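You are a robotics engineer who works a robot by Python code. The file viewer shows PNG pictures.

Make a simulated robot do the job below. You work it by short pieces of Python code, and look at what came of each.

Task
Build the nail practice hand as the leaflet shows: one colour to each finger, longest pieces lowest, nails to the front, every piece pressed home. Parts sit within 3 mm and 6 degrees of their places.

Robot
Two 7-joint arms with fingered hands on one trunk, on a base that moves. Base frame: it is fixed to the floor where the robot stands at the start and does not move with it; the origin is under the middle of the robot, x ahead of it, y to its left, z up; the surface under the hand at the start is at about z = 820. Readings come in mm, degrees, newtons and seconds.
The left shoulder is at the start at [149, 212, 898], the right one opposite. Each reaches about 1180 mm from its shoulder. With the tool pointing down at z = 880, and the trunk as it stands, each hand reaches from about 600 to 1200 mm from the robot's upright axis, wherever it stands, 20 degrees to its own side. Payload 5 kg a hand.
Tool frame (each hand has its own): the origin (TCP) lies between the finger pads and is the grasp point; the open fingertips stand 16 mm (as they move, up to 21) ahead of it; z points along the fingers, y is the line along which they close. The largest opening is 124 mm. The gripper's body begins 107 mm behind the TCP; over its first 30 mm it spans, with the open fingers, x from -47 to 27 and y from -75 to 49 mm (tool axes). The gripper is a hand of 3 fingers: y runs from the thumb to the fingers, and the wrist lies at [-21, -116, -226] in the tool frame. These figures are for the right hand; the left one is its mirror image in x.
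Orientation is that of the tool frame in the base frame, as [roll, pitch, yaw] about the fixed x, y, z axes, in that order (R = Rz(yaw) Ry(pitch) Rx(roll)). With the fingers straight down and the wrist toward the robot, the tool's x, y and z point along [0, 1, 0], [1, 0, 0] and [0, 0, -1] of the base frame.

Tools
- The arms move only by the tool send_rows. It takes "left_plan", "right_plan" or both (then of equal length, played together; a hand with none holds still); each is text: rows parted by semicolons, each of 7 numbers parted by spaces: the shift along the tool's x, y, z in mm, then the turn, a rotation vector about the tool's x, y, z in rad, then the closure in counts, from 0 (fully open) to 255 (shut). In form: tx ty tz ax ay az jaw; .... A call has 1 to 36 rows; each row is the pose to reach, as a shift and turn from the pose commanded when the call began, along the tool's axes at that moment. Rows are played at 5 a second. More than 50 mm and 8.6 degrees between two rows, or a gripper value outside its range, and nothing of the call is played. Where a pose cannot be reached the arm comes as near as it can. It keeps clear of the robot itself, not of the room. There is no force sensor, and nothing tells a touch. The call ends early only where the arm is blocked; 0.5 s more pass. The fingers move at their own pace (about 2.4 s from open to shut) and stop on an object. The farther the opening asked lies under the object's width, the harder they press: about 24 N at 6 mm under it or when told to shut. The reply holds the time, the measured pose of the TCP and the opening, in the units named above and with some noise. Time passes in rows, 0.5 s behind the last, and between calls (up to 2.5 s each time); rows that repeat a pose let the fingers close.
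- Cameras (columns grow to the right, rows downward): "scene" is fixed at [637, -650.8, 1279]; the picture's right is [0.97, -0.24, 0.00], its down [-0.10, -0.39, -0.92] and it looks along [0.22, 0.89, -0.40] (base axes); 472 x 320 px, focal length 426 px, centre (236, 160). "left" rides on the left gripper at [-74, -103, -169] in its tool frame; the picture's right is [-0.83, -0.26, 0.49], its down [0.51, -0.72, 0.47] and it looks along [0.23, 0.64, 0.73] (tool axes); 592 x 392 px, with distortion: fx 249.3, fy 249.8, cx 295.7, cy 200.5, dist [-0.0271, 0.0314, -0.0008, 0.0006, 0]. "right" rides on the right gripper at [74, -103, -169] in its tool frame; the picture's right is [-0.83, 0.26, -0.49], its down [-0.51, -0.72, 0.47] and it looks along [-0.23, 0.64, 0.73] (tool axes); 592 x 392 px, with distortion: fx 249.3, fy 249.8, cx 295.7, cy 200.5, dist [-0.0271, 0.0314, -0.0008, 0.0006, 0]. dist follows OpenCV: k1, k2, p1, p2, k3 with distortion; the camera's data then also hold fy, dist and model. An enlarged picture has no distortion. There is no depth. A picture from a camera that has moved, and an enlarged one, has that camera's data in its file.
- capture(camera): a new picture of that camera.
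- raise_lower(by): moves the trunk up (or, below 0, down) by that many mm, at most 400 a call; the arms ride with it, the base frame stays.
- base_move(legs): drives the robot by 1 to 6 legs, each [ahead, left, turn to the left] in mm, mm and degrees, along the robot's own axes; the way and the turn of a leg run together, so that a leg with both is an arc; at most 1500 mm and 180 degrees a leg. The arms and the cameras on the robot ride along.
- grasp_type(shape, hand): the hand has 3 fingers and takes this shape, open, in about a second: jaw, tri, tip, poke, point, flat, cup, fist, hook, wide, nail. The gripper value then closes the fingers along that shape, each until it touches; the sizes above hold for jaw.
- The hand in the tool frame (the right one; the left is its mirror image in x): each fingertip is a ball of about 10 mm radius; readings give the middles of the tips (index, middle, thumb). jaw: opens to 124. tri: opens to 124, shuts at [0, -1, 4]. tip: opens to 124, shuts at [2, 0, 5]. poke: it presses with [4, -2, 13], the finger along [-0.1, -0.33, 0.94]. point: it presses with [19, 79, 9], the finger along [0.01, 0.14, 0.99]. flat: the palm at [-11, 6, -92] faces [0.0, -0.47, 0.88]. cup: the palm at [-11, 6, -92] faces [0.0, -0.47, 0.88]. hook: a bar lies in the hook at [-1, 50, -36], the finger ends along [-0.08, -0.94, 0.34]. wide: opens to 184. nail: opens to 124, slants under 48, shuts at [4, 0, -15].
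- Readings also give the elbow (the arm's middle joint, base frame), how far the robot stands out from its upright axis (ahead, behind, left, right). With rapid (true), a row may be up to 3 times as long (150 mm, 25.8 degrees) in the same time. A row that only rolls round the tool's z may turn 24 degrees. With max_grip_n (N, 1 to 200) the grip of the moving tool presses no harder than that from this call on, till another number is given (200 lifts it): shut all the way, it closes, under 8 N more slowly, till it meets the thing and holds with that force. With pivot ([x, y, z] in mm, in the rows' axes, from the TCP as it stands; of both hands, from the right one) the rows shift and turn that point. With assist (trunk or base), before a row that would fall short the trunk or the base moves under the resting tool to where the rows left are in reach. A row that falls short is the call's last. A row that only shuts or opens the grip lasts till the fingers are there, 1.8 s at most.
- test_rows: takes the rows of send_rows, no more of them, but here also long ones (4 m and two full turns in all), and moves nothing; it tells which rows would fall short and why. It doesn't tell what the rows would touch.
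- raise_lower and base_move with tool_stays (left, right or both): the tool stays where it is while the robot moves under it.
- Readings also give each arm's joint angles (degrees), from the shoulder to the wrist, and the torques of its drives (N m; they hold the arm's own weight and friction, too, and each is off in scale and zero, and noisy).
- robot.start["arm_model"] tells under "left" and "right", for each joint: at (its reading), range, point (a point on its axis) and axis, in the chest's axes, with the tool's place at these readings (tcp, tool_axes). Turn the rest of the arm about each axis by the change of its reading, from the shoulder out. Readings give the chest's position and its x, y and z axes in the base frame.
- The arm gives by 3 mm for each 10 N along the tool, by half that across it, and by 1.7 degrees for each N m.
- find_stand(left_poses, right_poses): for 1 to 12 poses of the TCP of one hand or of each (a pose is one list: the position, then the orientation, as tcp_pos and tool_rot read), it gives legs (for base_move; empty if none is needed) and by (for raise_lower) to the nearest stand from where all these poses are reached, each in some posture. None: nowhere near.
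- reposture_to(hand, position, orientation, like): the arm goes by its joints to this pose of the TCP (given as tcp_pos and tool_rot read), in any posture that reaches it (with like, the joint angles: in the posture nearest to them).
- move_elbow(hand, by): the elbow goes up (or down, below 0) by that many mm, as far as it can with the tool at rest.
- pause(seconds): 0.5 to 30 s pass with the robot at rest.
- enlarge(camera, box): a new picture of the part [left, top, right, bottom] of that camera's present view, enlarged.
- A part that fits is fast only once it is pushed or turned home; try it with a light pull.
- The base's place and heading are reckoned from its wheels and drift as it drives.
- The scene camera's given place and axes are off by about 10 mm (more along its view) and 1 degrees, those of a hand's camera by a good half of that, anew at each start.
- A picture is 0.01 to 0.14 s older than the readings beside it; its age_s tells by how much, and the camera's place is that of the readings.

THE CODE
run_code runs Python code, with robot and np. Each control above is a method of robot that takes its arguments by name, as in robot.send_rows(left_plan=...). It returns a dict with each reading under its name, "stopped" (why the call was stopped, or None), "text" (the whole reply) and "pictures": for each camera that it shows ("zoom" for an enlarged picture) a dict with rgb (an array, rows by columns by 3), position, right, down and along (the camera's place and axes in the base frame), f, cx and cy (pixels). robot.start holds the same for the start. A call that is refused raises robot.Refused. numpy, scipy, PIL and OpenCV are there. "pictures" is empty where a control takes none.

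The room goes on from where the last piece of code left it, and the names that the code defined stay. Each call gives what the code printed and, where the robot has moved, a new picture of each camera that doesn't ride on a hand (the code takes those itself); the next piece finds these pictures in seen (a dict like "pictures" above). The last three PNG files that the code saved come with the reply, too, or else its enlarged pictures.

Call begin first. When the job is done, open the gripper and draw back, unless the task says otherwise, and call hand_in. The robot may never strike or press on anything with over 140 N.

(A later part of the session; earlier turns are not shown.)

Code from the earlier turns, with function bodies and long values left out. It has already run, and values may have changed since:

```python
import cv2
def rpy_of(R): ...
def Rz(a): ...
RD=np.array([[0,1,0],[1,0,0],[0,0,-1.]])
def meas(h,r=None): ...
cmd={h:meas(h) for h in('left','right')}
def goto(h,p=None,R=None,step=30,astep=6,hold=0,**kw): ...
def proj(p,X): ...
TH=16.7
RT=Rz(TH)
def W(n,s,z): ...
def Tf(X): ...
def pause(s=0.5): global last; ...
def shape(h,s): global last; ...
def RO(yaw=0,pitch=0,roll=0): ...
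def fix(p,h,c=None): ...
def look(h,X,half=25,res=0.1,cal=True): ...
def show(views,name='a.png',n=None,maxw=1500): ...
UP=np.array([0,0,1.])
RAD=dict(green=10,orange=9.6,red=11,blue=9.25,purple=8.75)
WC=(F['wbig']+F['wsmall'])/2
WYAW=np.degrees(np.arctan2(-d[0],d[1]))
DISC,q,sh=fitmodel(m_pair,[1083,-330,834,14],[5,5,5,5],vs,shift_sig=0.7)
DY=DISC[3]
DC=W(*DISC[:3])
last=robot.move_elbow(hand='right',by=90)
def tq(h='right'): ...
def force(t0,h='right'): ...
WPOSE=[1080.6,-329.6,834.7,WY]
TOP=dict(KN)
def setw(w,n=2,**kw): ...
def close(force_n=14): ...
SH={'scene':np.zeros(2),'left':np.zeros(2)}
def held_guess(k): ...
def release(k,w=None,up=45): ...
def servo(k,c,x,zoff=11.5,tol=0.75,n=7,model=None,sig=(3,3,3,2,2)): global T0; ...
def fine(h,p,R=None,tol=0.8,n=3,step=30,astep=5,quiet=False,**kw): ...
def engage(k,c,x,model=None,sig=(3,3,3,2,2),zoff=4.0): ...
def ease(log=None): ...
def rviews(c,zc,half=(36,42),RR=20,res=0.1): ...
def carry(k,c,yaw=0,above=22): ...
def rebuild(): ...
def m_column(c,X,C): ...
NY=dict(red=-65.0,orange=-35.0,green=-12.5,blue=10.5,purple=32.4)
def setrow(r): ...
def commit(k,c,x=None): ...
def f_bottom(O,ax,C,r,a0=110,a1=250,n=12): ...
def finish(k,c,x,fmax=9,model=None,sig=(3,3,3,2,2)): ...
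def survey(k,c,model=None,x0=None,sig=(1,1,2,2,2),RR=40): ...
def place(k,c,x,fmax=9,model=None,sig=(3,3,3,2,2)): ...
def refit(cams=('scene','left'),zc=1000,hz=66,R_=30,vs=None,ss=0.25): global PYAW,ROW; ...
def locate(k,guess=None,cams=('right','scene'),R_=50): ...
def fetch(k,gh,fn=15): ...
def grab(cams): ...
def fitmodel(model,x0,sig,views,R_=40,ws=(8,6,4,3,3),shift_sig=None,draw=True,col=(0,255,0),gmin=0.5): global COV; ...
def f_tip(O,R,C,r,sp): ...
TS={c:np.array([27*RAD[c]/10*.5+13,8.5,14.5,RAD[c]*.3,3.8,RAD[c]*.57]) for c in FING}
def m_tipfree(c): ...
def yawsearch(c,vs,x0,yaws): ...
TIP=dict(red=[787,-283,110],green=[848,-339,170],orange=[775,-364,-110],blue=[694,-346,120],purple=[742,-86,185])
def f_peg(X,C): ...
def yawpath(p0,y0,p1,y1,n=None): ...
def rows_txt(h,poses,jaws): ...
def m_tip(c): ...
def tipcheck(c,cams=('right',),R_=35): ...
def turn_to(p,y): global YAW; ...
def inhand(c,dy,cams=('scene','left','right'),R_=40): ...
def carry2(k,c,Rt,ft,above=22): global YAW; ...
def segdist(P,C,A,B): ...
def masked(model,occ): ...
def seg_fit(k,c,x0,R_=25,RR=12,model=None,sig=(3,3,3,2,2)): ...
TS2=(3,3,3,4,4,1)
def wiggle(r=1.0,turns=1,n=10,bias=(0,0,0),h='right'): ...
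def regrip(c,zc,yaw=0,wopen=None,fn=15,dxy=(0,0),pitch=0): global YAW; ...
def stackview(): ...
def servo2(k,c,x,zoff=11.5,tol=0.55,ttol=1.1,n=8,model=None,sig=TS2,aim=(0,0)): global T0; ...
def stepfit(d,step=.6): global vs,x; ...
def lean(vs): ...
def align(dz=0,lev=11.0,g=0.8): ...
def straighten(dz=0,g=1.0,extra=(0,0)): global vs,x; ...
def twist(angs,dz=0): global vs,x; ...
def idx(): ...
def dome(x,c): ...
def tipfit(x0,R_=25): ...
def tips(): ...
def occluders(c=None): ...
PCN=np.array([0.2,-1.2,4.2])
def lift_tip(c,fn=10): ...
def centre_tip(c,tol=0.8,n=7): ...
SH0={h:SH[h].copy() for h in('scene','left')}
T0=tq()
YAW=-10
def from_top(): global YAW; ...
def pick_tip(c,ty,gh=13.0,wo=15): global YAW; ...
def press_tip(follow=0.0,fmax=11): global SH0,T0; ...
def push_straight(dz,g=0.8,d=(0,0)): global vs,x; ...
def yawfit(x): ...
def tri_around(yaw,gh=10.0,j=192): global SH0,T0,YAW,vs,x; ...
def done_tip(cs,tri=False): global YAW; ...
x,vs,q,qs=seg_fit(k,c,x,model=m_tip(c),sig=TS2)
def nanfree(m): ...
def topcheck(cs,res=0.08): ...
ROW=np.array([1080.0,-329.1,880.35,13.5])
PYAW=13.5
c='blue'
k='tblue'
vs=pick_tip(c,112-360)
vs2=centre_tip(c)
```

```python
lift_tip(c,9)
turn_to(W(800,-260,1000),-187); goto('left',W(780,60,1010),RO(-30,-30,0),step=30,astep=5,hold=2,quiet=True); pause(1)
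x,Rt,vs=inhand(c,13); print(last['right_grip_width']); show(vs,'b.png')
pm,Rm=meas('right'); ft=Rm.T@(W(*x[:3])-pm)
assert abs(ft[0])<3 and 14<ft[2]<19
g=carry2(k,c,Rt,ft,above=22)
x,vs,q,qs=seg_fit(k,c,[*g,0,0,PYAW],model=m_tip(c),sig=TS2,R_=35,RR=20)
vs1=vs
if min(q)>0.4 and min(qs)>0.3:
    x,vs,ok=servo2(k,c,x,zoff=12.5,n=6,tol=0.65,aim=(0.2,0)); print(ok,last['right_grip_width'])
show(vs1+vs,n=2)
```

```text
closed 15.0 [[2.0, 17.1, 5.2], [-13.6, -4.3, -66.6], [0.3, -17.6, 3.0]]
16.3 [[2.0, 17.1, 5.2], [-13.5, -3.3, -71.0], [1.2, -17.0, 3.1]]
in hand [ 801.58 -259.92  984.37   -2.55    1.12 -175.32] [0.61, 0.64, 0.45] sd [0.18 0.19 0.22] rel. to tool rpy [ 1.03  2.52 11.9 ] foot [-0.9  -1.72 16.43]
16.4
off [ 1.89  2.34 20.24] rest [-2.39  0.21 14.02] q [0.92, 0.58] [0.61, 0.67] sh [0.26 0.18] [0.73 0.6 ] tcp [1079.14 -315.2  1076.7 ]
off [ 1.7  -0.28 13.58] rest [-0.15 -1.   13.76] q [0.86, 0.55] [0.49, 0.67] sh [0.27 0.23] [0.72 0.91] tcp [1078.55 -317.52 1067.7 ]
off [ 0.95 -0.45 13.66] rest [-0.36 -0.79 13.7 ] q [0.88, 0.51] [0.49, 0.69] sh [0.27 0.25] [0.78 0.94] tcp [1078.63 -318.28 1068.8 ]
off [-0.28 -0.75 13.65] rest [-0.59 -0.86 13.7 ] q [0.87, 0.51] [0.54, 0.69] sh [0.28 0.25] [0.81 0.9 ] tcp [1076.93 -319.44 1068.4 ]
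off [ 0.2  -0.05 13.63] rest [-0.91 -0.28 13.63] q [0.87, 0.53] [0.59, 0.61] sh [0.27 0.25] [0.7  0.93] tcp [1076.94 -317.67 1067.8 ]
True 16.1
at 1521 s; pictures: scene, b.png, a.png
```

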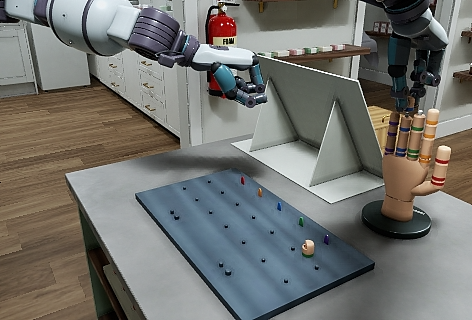

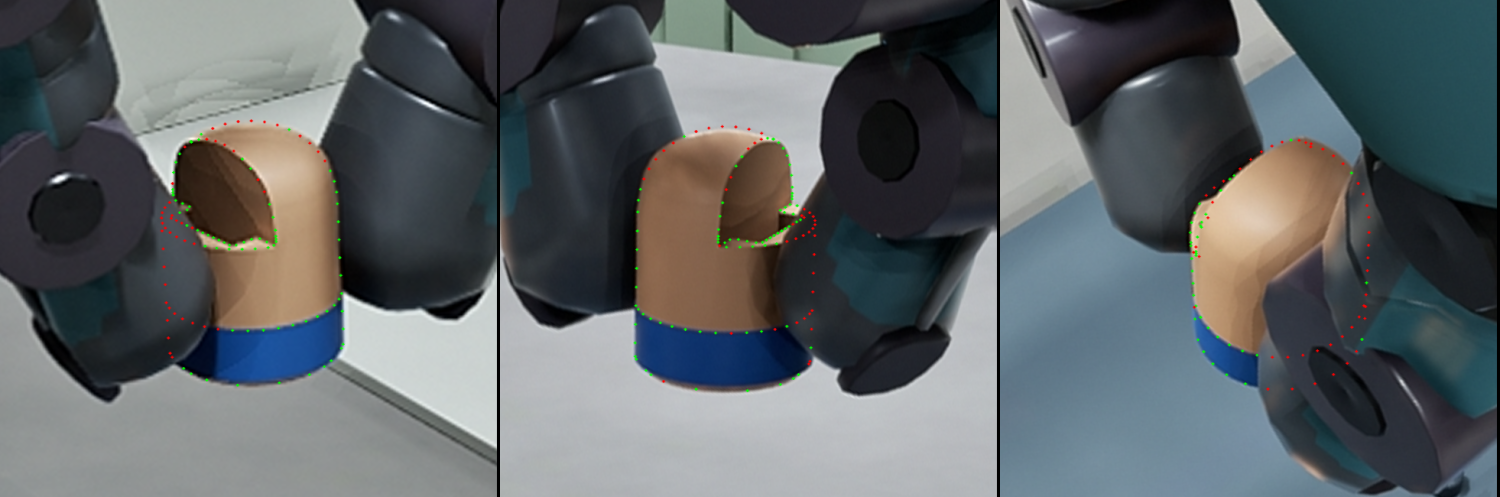

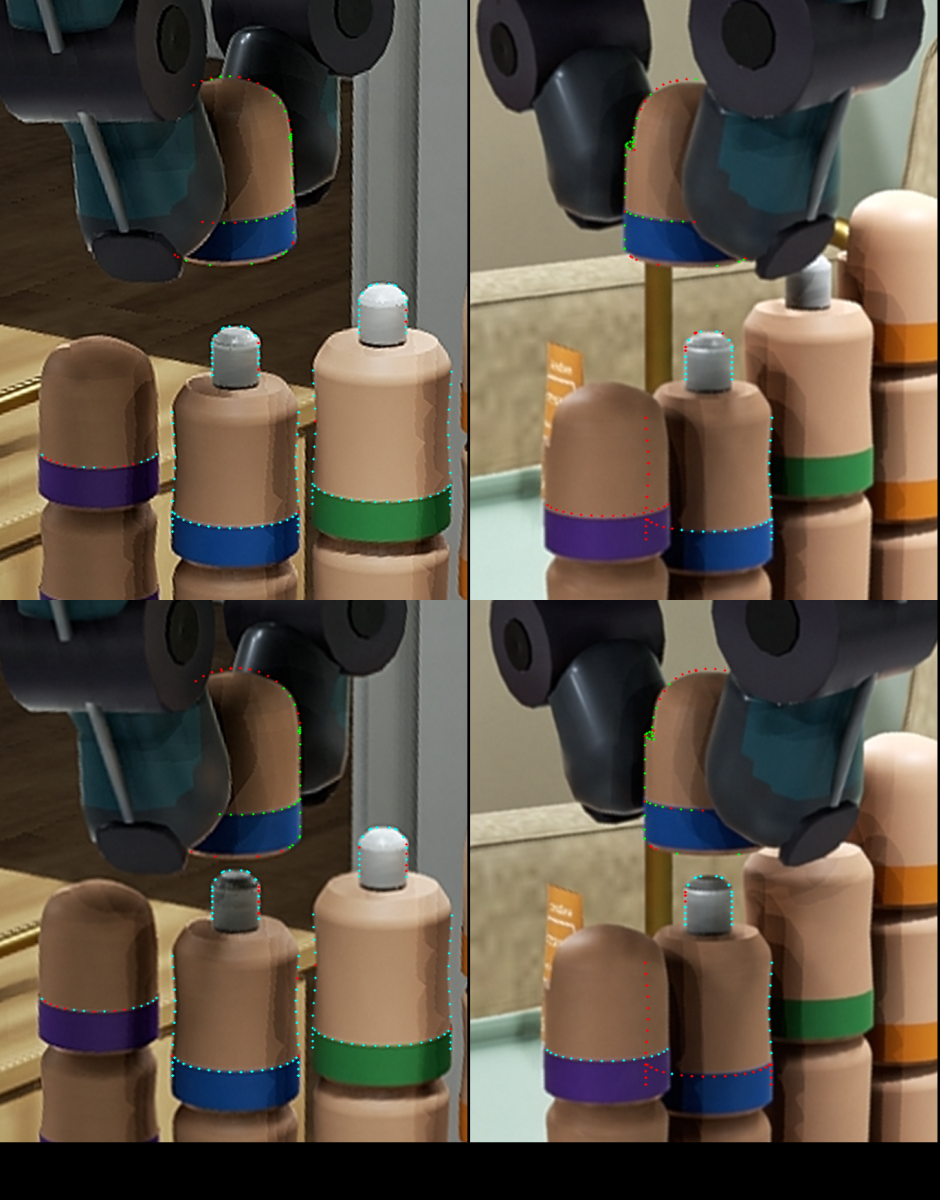

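```python
TS[c][0]-=0.5
def press_tip(follow=0.0,fmax=11.5):
    global SH0,T0
    SH0={h:SH[h].copy() for h in('scene','left')}; T0=tq(); wmin=2*RAD[c]-7.5
    def bad(f): return f[2]>fmax or last['right_grip_width']<wmin or np.hypot(x[3],x[4])>5.5
    f=stepfit((-0.2,0,-(x[2]-TOP[c][2]-6.6)),step=1.0); print('   lean',lean(vs))
    if bad(f): return False
    x[5]=PYAW; f=stepfit((0,follow,-1.8),step=.9); print('   lean',lean(vs))
    if bad(f) or x[2]-TOP[c][2]>7.7: return False
    close(13)
    for i in range(9):
        x[5]=PYAW; f=push_straight(-1.8,0.7 if np.hypot(x[3],x[4])>2 else 0.0)
        if x[2]-TOP[c][2]<0.95: return True
        if bad(f): return False
    return False
ok=press_tip(); print(ok); show(vs)
```

```text
F [1.81 1.08 1.27] w 16.7
off [ 0.41 -0.13  7.97] rest [-1.47  2.41 13.99] q [0.79, 0.47] [0.76, 0.72] sh [0.39 0.18] [0.61 0.53] tcp [1077.8  -316.88 1062.3 ]
   lean [ 0.18 -0.01]
F [-0.62  0.3   3.38] w 14.4
off [0.22 0.01 7.1 ] rest [ 1.96  3.44 13.18] q [0.75, 0.43] [0.79, 0.8] sh [0.36 0.25] [0.78 1.  ] tcp [1076.2 -316.3 1060.5]
   lean [ 0.   -0.11]
closed 13.4 [[2.3, 16.3, 4.7], [-12.9, -2.7, -70.9], [1.6, -15.9, 2.3]]
off [ 0.37 -0.07  6.64] rest [ 0.94  2.62 13.36] q [0.79, 0.47] [0.71, 0.73] sh [0.3  0.25] [-0.55 -0.06] tcp [1075.86 -316.4  1060.  ]
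   F [1.23 0.27 4.39] w 13.6 lean [1.08 0.77] [[2.3, 16.3, 4.7], [-12.9, -2.7, -70.9], [1.6, -15.9, 2.3]]
off [ 0.4  -0.14  6.31] rest [-0.43  0.31 13.07] q [0.73, 0.47] [0.82, 0.71] sh [0.42 0.25] [-0.5  -0.08] tcp [1076.08 -317.73 1059.6 ]
   F [0.53 0.49 5.88] w 13.6 lean [1.14 0.67] [[2.3, 16.3, 4.7], [-12.9, -2.7, -70.9], [1.6, -15.9, 2.3]]
off [ 0.5  -0.2   5.49] rest [-0.75 -0.05 13.24] q [0.76, 0.41] [0.82, 0.61] sh [0.62 0.15] [-0.75 -0.17] tcp [1077.66 -318.41 1060.4 ]
   F [1.12 0.82 6.65] w 13.6 lean [1.51 0.7 ] [[2.3, 16.3, 4.7], [-12.9, -2.7, -70.9], [1.6, -15.9, 2.3]]
off [ 0.49 -0.16  5.09] rest [-0.54  0.09 13.26] q [0.79, 0.37] [0.89, 0.67] sh [0.68 0.1 ] [ 0.02 -1.14] tcp [1078.19 -318.36 1057.6 ]
   F [-1.18 -0.24  7.99] w 13.7 lean [0.92 0.18] [[2.3, 16.3, 4.7], [-12.9, -2.7, -70.9], [1.6, -15.9, 2.3]]
off [ 0.48 -0.13  4.55] rest [-1.08  1.08 13.18] q [0.75, 0.4] [0.77, 0.73] sh [0.46 0.16] [ 0.1  -1.07] tcp [1076.68 -316.44 1057.3 ]
   F [0.04 0.34 9.48] w 13.7 lean [0.67 0.27] [[2.3, 16.3, 4.7], [-12.9, -2.7, -70.9], [1.6, -15.9, 2.3]]
off [ 0.52 -0.24  1.13] rest [-0.93  3.25 13.22] q [0.69, 0.31] [0.76, 0.67] sh [0.6  0.03] [-0.19 -1.19] tcp [1077.47 -316.58 1054.7 ]
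   F [-0.5  -0.28  7.71] w 13.7 lean [1.03 0.36] [[2.3, 16.3, 4.7], [-12.9, -2.7, -70.9], [1.6, -15.9, 2.3]]
off [ 0.46 -0.16  0.83] rest [-1.36  1.26 13.4 ] q [0.65, 0.35] [0.8, 0.72] sh [0.25 0.24] [ 0.3  -0.88] tcp [1076.79 -317.1  1052.8 ]
   F [2.76 0.36 7.72] w 13.7 lean [0.32 0.26] [[2.3, 16.3, 4.7], [-12.9, -2.7, -70.9], [1.6, -15.9, 2.3]]
True
at 1537 s; pictures: scene, a.png
```

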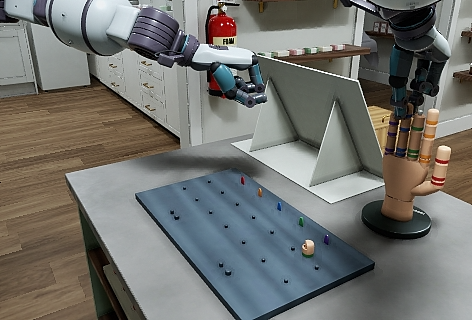

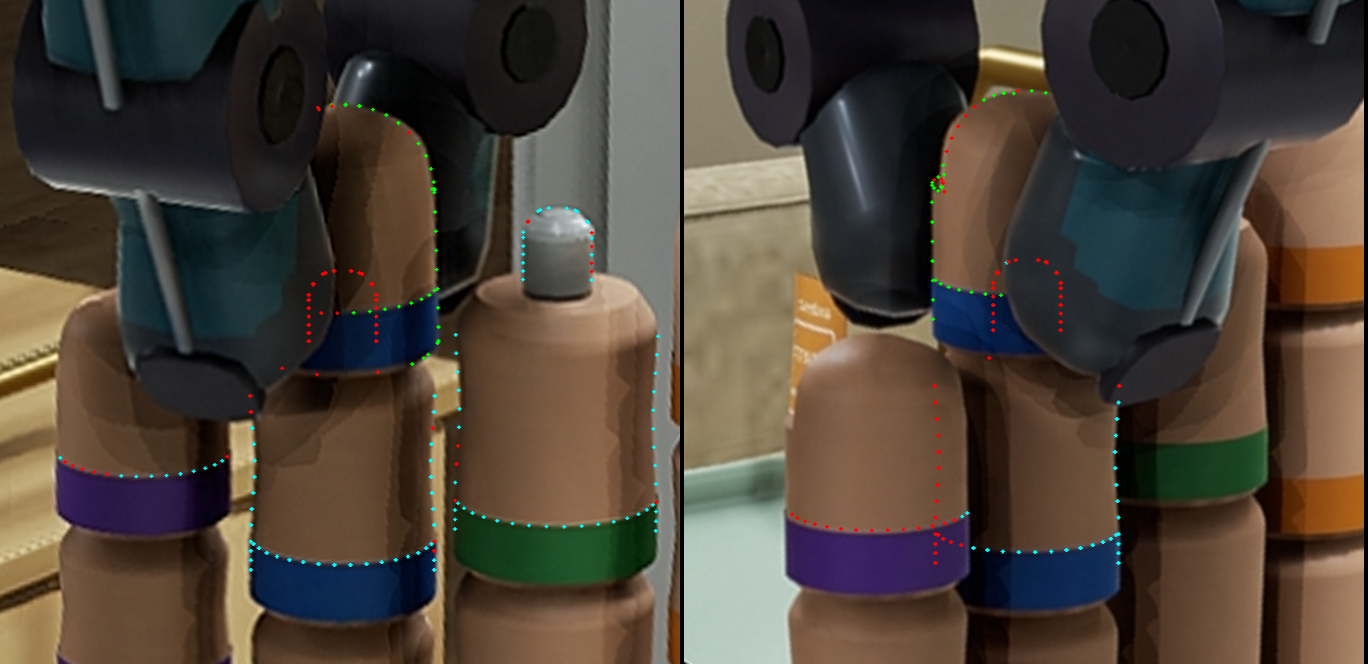

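```python
f=stepfit((0,0,-1.5),step=.8)
done_tip(['red','orange','blue','purple'])
```

```text
F [-0.18  0.27 10.84] w 13.6
off [ 0.46 -0.15  0.7 ] rest [-1.07  0.42 12.68] q [0.67, 0.4] [0.93, 0.66] sh [0.31 0.3 ] [ 0.61 -0.94] tcp [1077.14 -319.09 1051.9 ]
F [0.61 0.49 9.92] w 13.5
off [ 0.42 -0.08  0.65] rest [-1.05  0.39 11.99] q [0.66, 0.4] [0.84, 0.73] sh [0.32 0.28] [ 0.53 -1.06] tcp [1076.51 -318.06 1050.2 ]
eased [2.16 0.01 0.07]
SEAT tblue off [ 0.13 -0.25  0.79] rest [-0.65  1.02 13.69] q [0.86, 0.44] [0.75, 0.71] sh [0.26 0.21] [-0.47 -0.45]
red yaw 14.38 off [-0.25  0.8 ] [0.72]
orange yaw 15.05 off [-0.29  0.78] [0.79]
blue yaw 9.98 off [-0.01  0.67] [0.94]
purple yaw 11.95 off [0.13 0.83] [0.83]
row yaw 13.62457765192893 origin 1081.1916612086106 -328.1913563208986 tips rel. to row [ 0.76  1.43 -3.64 -1.68]
at 1556 s; pictures: scene, a.png, b.png
```

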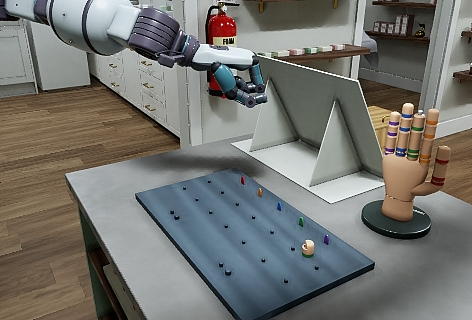

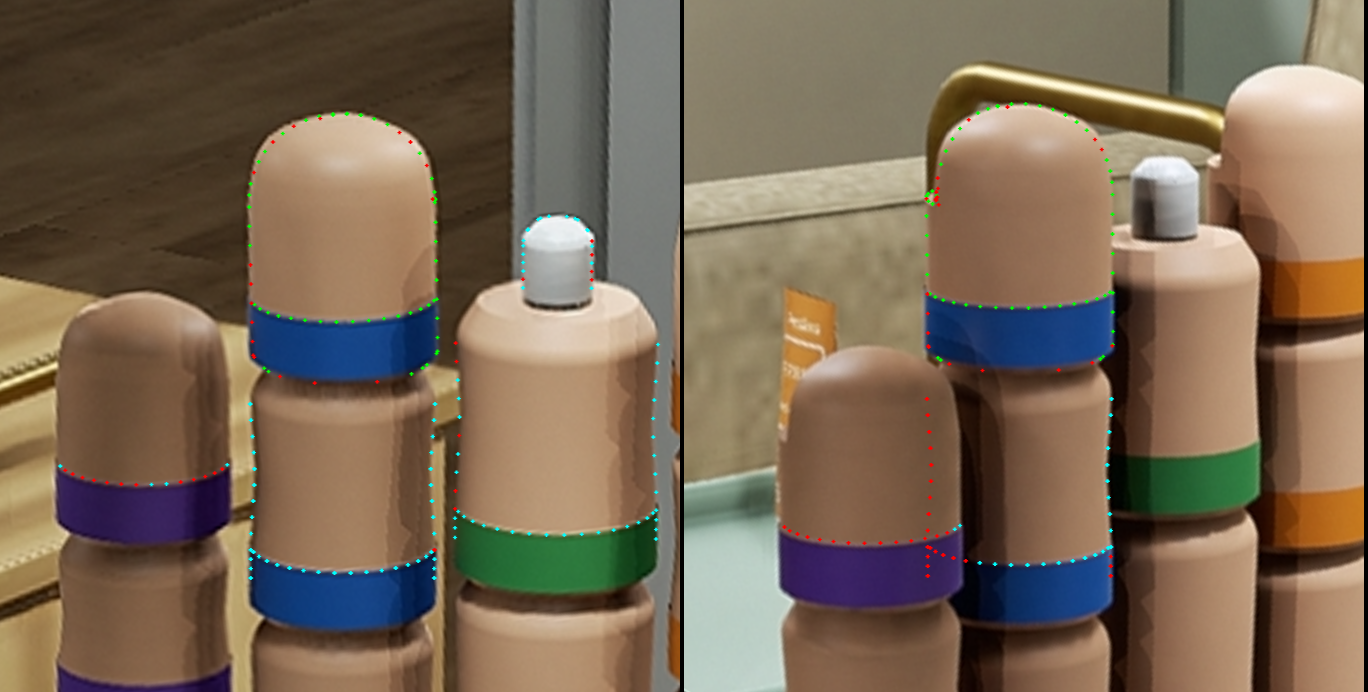

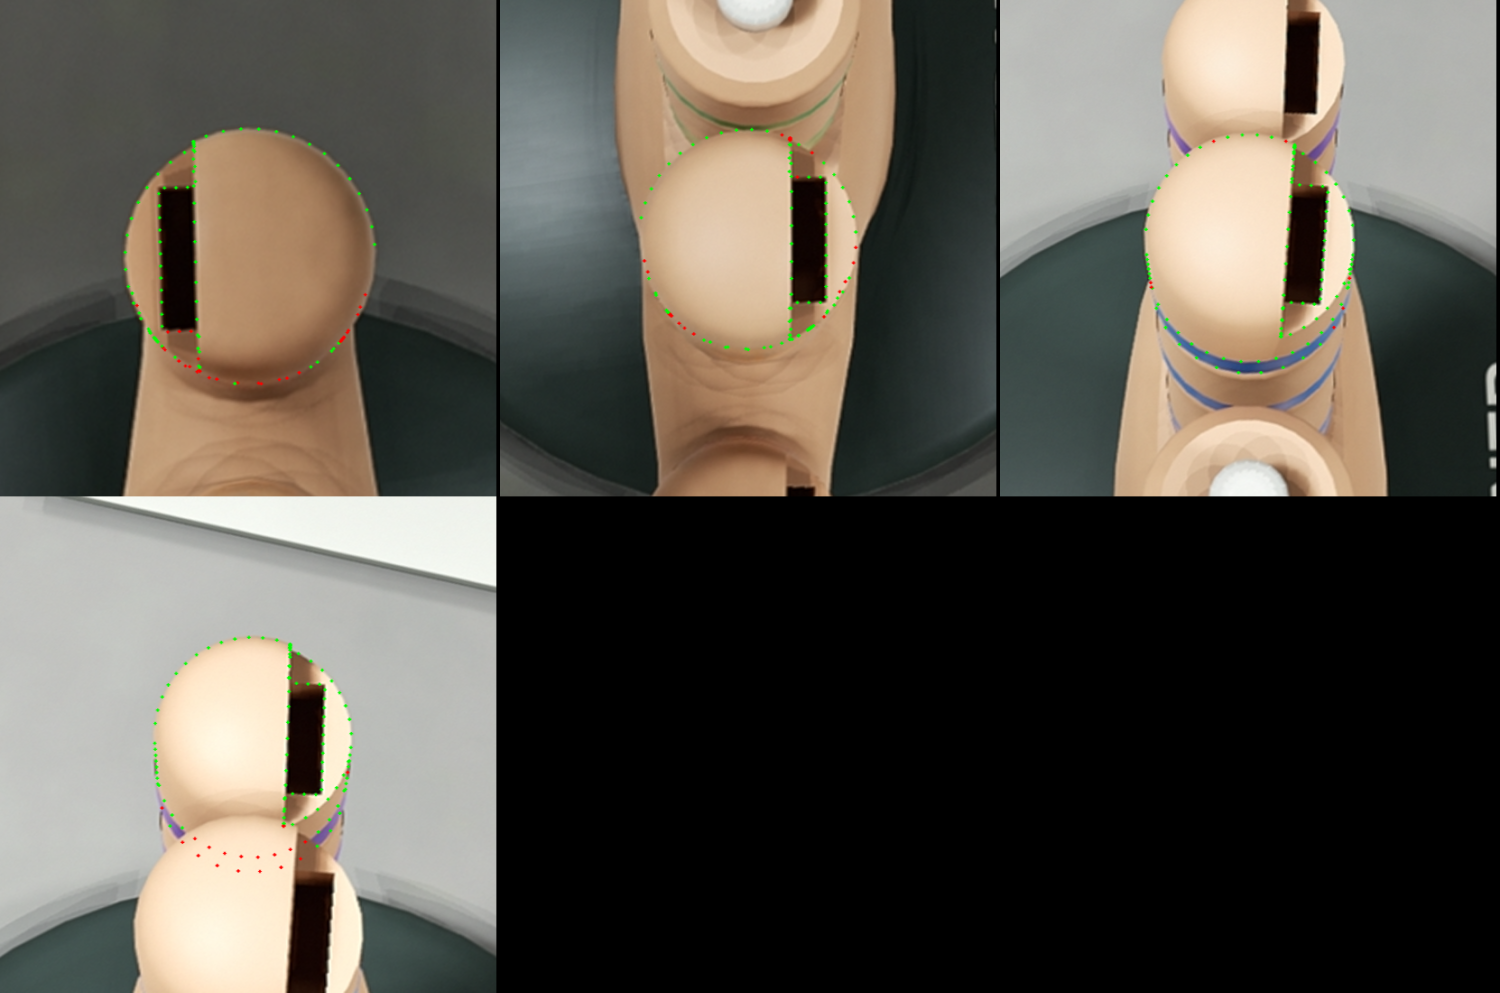

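```python
print('DISC',DISC,'DY',DY,'DC',DC,'WC',WC,'WYAW',WYAW,'WPOSE',WPOSE)
def ortho(v,ctr,yaw,half,res):
    z=fix(v['zoom'],v['h']); hx,hy=half; a=np.arange(-hx,hx,res); b=np.arange(-hy,hy,res); A,B=np.meshgrid(a,b)
    ex=Rz(TH+yaw)@[0,1.,0]; ey=Rz(TH+yaw)@[1.,0,0]   # picture right = +s', down = +n'
    P=ctr+A[...,None]*ex+B[...,None]*ey; u=proj(z,P.reshape(-1,3)).reshape(*A.shape,2).astype(np.float32)
    return cv2.remap(z['rgb'],u[...,0],u[...,1],cv2.INTER_CUBIC)
ZD=845.0
ctr=W(1081.2,-328.2,ZD)+Rz(TH+13.62)@[42,0,0]
v=look('right',ctr,55,0.2); im=ortho(v,ctr,13.62,(55,22),0.08)
im2=im.copy()
for yy in range(0,im.shape[0],25): im2[yy,::4]=(255,0,0)
show([im2],'a.png')
```

```text
DISC [1080.62 -329.64  834.68   15.8 ] DY 15.803079553238797 DC [1129.77   -5.21  834.68] WC [761.14 -13.92 889.75] WYAW 11.468444856490889 WPOSE [1080.6, -329.6, 834.7, 16.2]
at 1556 s; pictures: a.png
```

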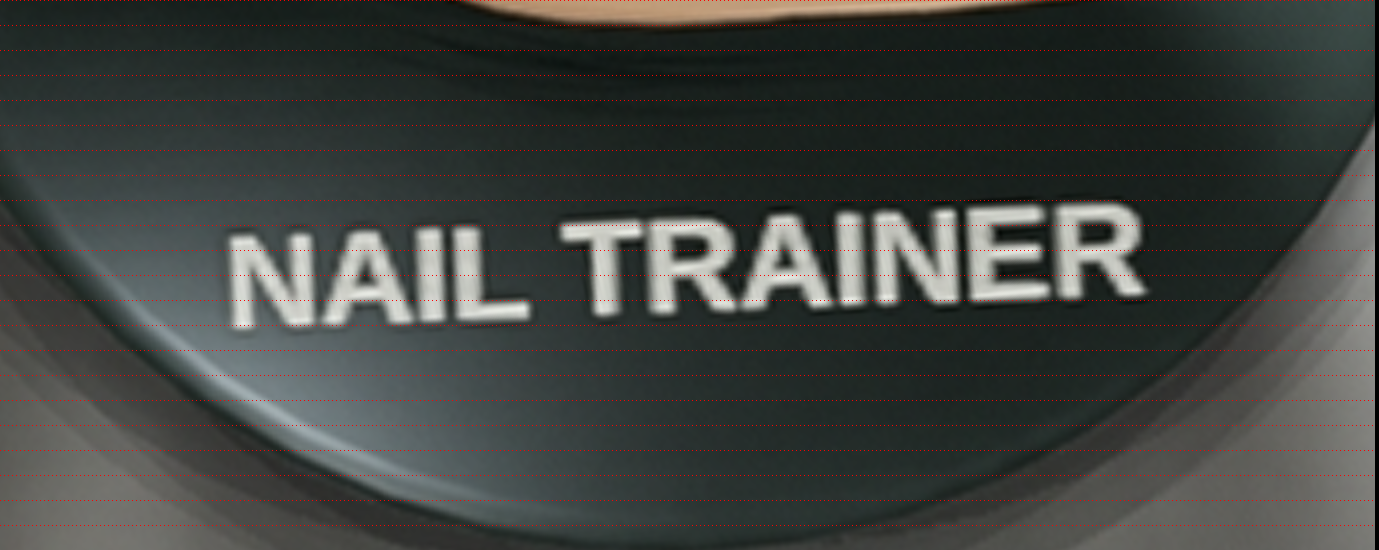

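```python
ROW=np.array([1081.2,-328.6,879.62,13.65]); PYAW=13.65; setrow(ROW); rebuild()
def pinch_around(yaw,gh=10.0,wo=14):
    global x,vs,YAW,SH0,T0
    setw(2*RAD[c]+wo,2)
    R=RO(yaw); ctr=W(*x[:3])+[0,0,gh]; t=ctr-R@PCN; up=UP
    goto('right',np.r_[t[:2],1145],R,step=15,astep=4,quiet=True)
    fine('right',t+up*45,R,step=12,n=2,tol=1.3,quiet=True); goto('right',cmd['right'][0]-up*39,R,step=6,hold=1,quiet=True)
    fine('right',t,R,step=3,n=3,tol=0.8); YAW=yaw
    x,vs,q,qs=seg_fit(k,c,x,model=m_tip(c),sig=TS2); SH0={h:SH[h].copy() for h in('scene','left')}; T0=tq()
goto('right',W(1100,-440,1145),RO(-5),step=20,astep=4,quiet=True)
x=np.array([*Tf(TOP[c]+[0,0,.7]),0,0,10.0]); pinch_around(7,gh=10.3)
close(8); close(13); x,vs,q,qs=seg_fit(k,c,x,model=m_tip(c),sig=TS2); print(lean(vs),force(T0)); vs1=vs
f=straighten(-3.5,g=0)
f=twist([1,2,3,4,5,6.3],0); show(vs1+vs,'c.png',n=2); print(rpy_of(RT.T@meas('right')[1]@RD))
x[5]=15; done_tip(['red','orange','blue','purple'])
```

```text
right at [1079.39 -318.19 1053.9 ] miss [-0.55  0.25  0.58] rot [ 0.12 -0.19  0.1 ] w 31.4 n 1
off [ 0.44 -0.11  0.85] rest [-1.71  0.47  9.83] q [0.67, 0.35] [0.74, 0.65] sh [0.52 0.25] [-0.18 -0.47] tcp [1079.39 -318.19 1053.9 ]
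closed 15.4 [[3.3, 13.6, 5.0], [-11.9, -4.7, -66.6], [0.7, -19.2, 2.6]]
closed 12.2 [[3.6, 14.3, 5.5], [-11.9, -3.1, -71.0], [0.2, -18.0, 3.2]]
off [ 0.34 -0.24  0.77] rest [ 0.58  0.97 10.15] q [0.64, 0.3] [0.93, 0.7] sh [ 1.15 -0.04] [-0.65 -0.75] tcp [1079.04 -317.98 1053.6 ]
[ 0.93 -0.09] [-0.3  -0.31 -0.42]
off [ 0.26 -0.09  0.76] rest [ 0.96  0.74 10.44] q [0.66, 0.35] [0.83, 0.7] sh [0.57 0.2 ] [-0.35 -0.46] tcp [1079.42 -318.1  1052.7 ]
F [ 1.23 -0.07  2.1 ] w 12.2 lean [0.18 0.08]
off [0.06 0.03 0.76] rest [ 0.4   0.88 10.49] q [0.62, 0.32] [0.86, 0.7] sh [0.21 0.21] [-0.32 -0.32] tcp [1079.01 -318.08 1052.3 ]
F [ 1.4  -0.3   2.93] w 12.3 lean [-0.15  0.27]
[ 0.1 -0.2 13.4]
F [2.45 0.08 3.13] w 12.3
off [-0.16 -0.21  0.73] rest [ 1.25  1.3  15.22] q [0.64, 0.35] [0.84, 0.71] sh [0.29 0.15] [-0.49 -0.42] tcp [1078.96 -317.54 1051.8 ]
eased [ 2.12  0.24 -3.37]
SEAT tblue off [-0.11 -0.25  0.85] rest [ 1.    1.06 13.72] q [0.64, 0.45] [0.75, 0.75] sh [0.04 0.39] [ 0.28 -0.36]
red yaw 16.18 off [1.05 1.74] [0.72]
orange yaw 17.1 off [0.18 1.63] [0.75]
blue yaw 17.5 off [-1.15  0.86] [0.89]
purple yaw 13.88 off [-1.92  0.73] [0.83]
row yaw 15.496684207975601 origin 1080.311148461468 -327.5244012329645 tips rel. to row [ 0.68  1.6   2.01 -1.61]
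at 1586 s; pictures: scene, c.png, a.png, b.png
```

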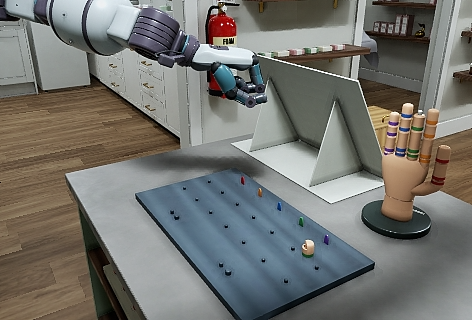

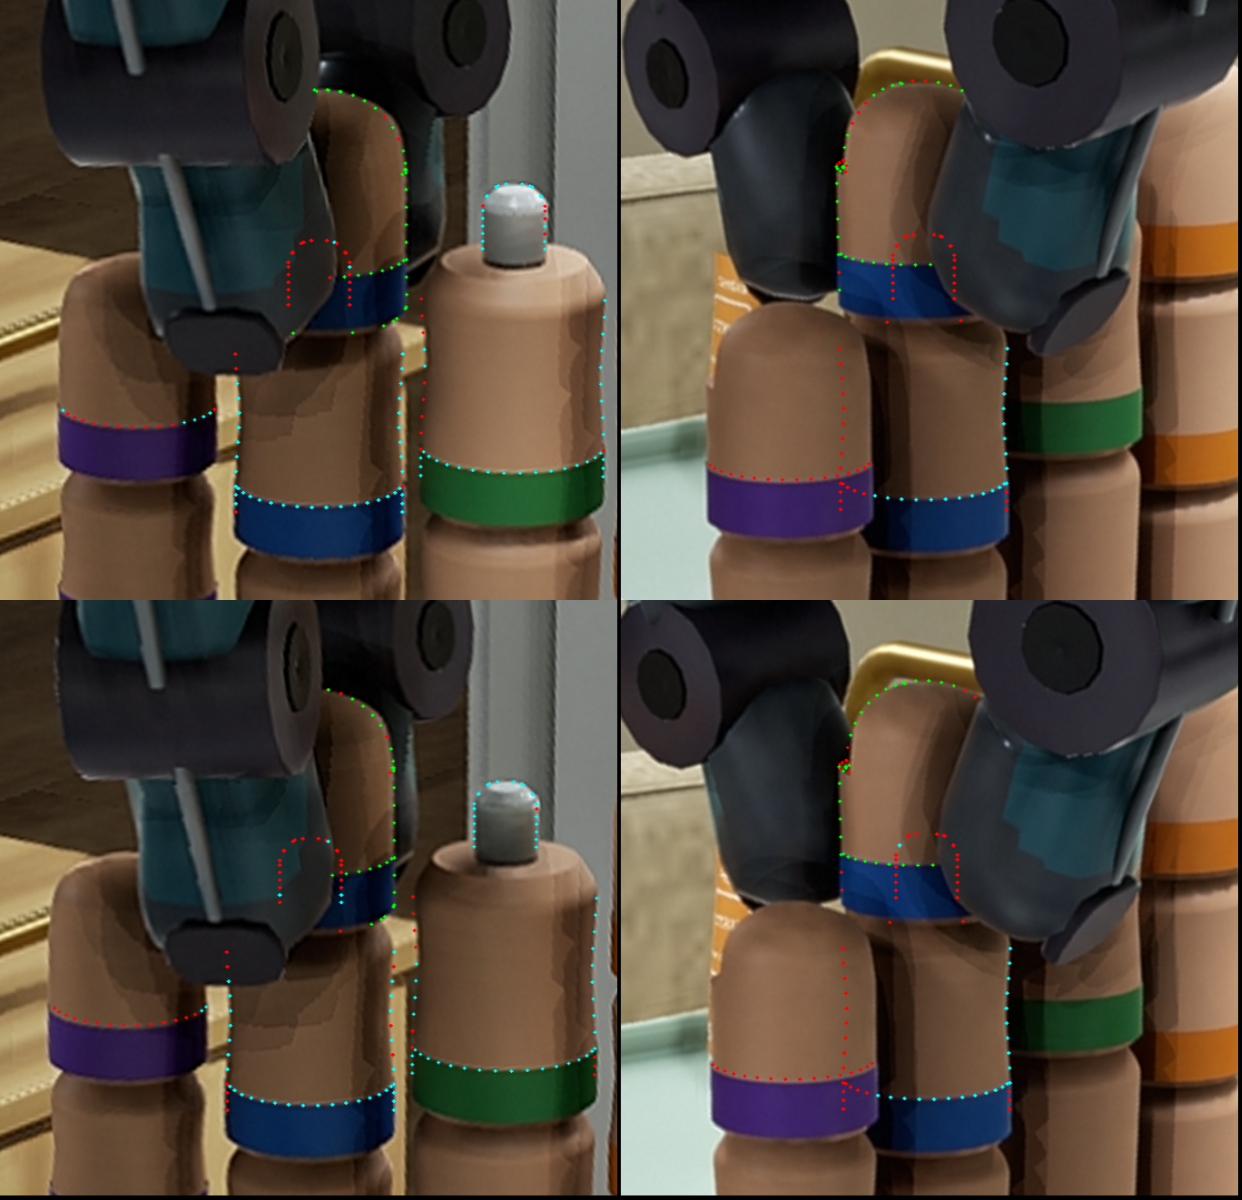

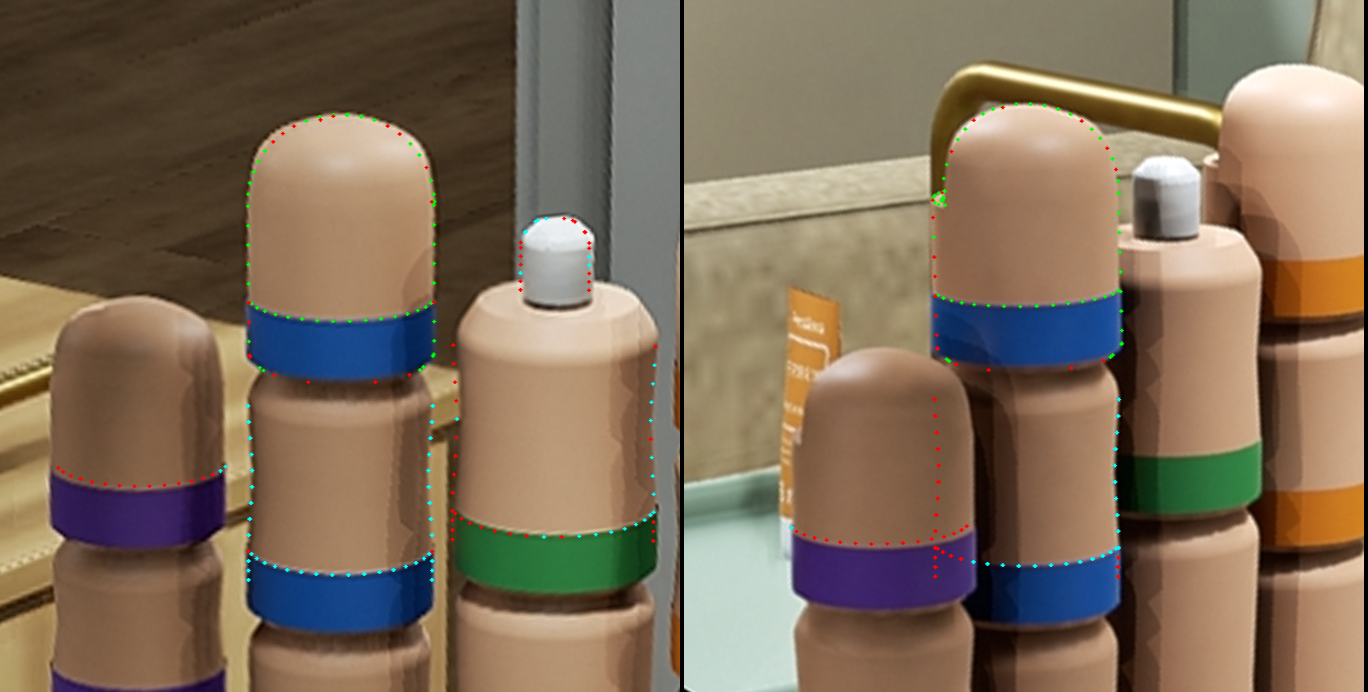

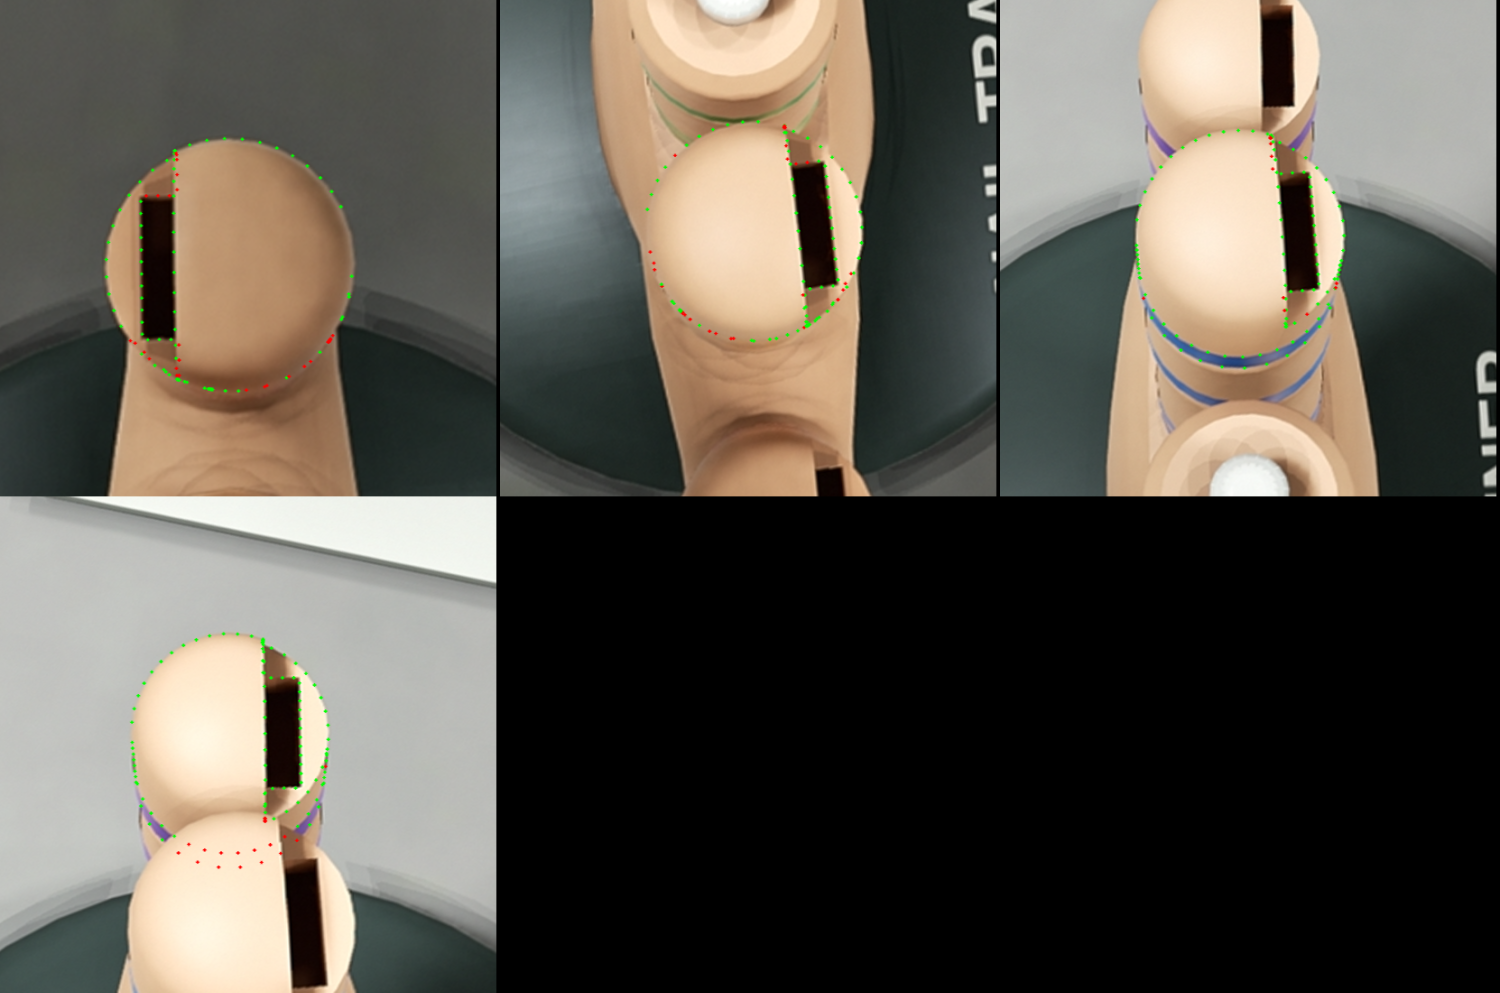

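```python
commit('tblue','blue'); ROW=np.array([1080.7,-328.3,879.7,15.5]); PYAW=15.5; setrow(ROW); rebuild()
vs=refit(); PYAW=15.6
from_top()
c='green';k='tgreen'
vs=pick_tip(c,143-360); vs2=centre_tip(c); show(vs+vs2+[look('scene',W(*TIP[c][:2],846),(35,26),0.08)],n=2)
```

```text
ROW [1081.05 -328.57  879.69   15.63] [0.82, 0.58] [ 0.13  0.26 -0.33 -0.12]
tip green [-0.29 -0.49 -6.02] [0.67]
tip green [ 0.39 -0.18 -3.02] [0.69]
tip green [ 0.39 -0.17 -3.  ] [0.72]
  tool err [-1.27 -2.08  1.61] cmd-meas z -0.15000000000031832
tip green [ 0.01 -0.6  -1.85] [0.79]
  tool err [2.64 0.69 1.6 ] cmd-meas z -1.0309669655024436
tip green [-0.21  0.88 -2.68] [0.66]
  tool err [-0.85  1.79  0.1 ] cmd-meas z -0.4119339310045689
tip green [ 1.1  -0.65 -2.16] [0.79]
  tool err [ 0.47 -2.42  0.91] cmd-meas z -1.267900896506717
tip green [-0.09  0.48 -2.59] [0.76]
  tool err [-1.12  1.52 -1.5 ] cmd-meas z 0.636132137991126
tip green [-0.2   0.26 -2.02] [0.66]
  tool err [0.08 0.29 1.9 ] cmd-meas z -1.9386793942189797
tip green [ 0.01  1.02 -2.85] [0.6]
  tool err [-0.39  0.15 -1.  ] cmd-meas z -0.08464635972109136
at 1620 s; pictures: scene, a.png
```

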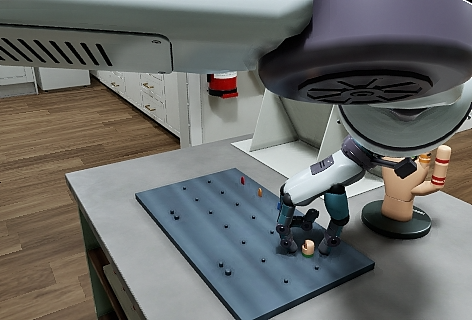

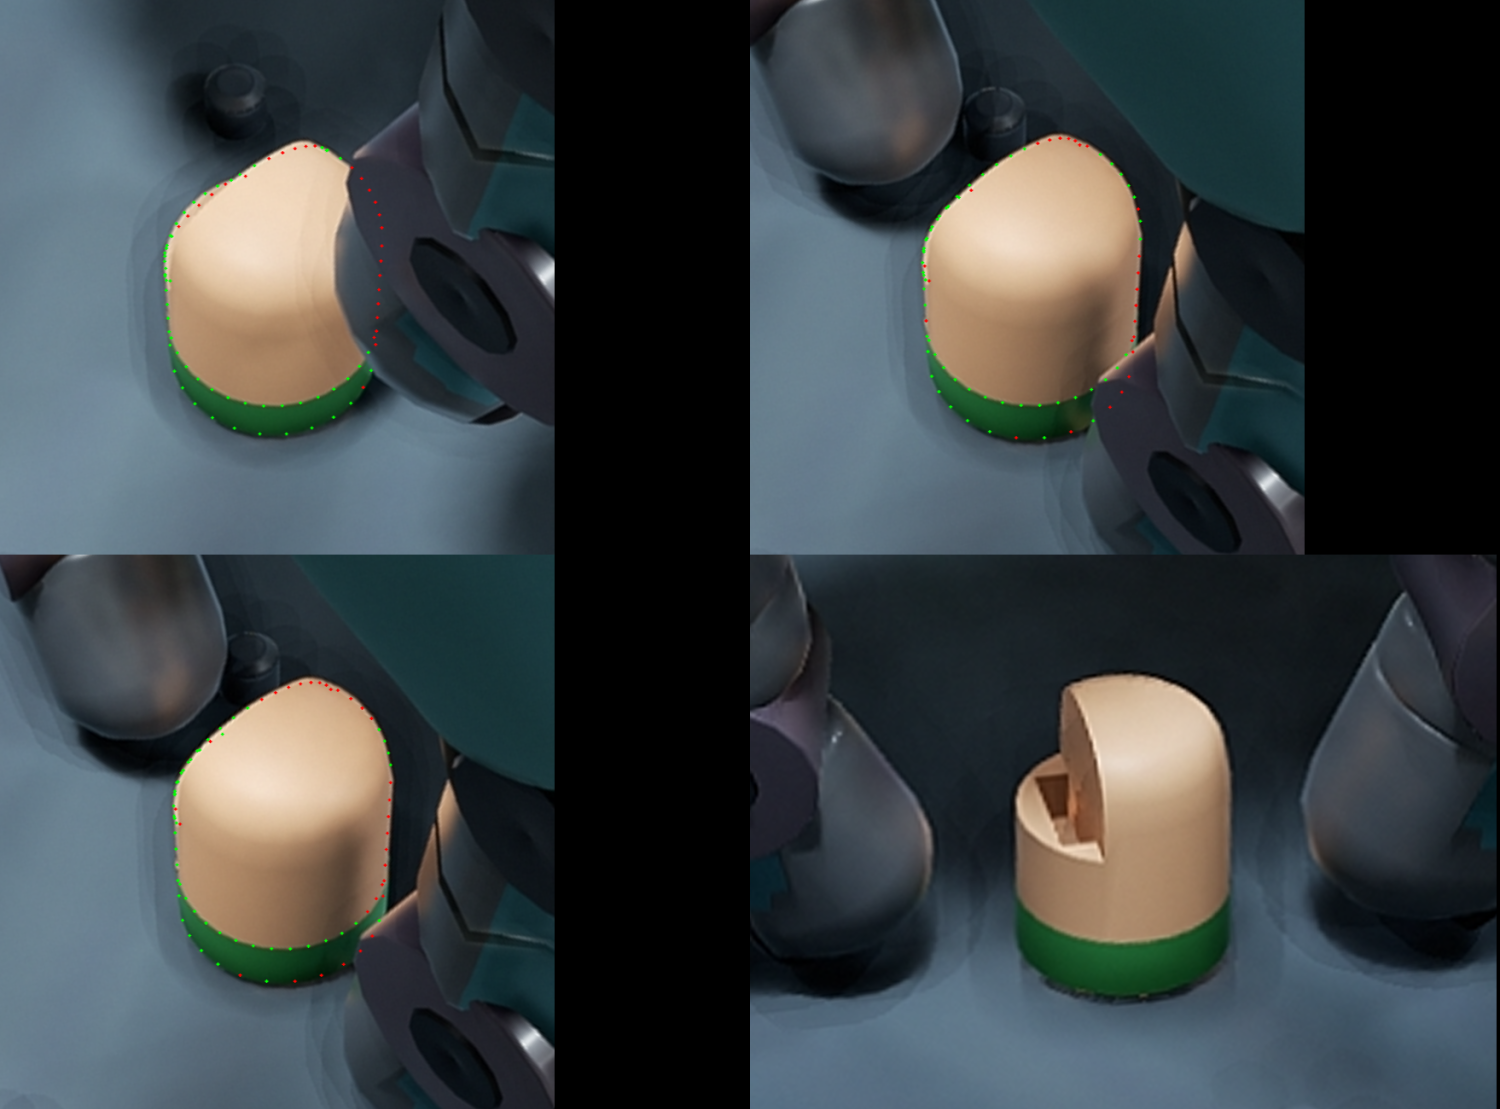

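```python
lift_tip(c,9); TS[c][0]-=0.6
turn_to(W(800,-260,1000),-181); goto('left',W(780,60,1010),RO(-30,-30,0),step=30,astep=5,hold=2,quiet=True); pause(1)
x,Rt,vs=inhand(c,6); print(last['right_grip_width']); show(vs,'b.png')
pm,Rm=meas('right'); ft=Rm.T@(W(*x[:3])-pm)
assert abs(ft[0])<3 and 14<ft[2]<19
g=carry2(k,c,Rt,ft,above=22)
x,vs,q,qs=seg_fit(k,c,[*g,0,0,PYAW],model=m_tip(c),sig=TS2,R_=35,RR=20)
vs1=vs
if min(q)>0.4 and min(qs)>0.3:
    x,vs,ok=servo2(k,c,x,zoff=12.5,n=6,tol=0.65,aim=(0.2,0)); print(ok,last['right_grip_width'])
show(vs1+vs,n=2)
```

```text
closed 18.7 [[2.7, 16.3, 4.9], [-13.2, -4.8, -67.5], [0.0, -17.6, 2.6]]
17.6 [[2.7, 16.3, 4.9], [-13.4, -3.4, -70.8], [0.0, -17.6, 2.6]]
in hand [ 801.12 -262.93  984.87   -2.      0.21 -168.54] [0.63, 0.64, 0.51] sd [0.18 0.2  0.23] rel. to tool rpy [ 0.67  1.8  12.57] foot [ 2.14  0.01 14.82]
17.8
off [ 1.03  1.41 19.34] rest [-0.63  0.89 15.9 ] q [0.91, 0.59] [0.76, 0.67] sh [0.27 0.35] [0.66 1.57] tcp [1084.35 -340.98 1081.4 ]
off [-0.38  0.97 13.42] rest [-0.6   0.65 16.  ] q [0.93, 0.57] [0.72, 0.69] sh [0.24 0.41] [0.61 1.58] tcp [1082.73 -340.81 1076.1 ]
off [ 0.55  0.47 13.43] rest [-0.76  1.   16.29] q [0.93, 0.61] [0.62, 0.68] sh [0.25 0.41] [0.61 1.58] tcp [1082.32 -341.83 1076.8 ]
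True 18.2
at 1656 s; pictures: scene, b.png, a.png
```

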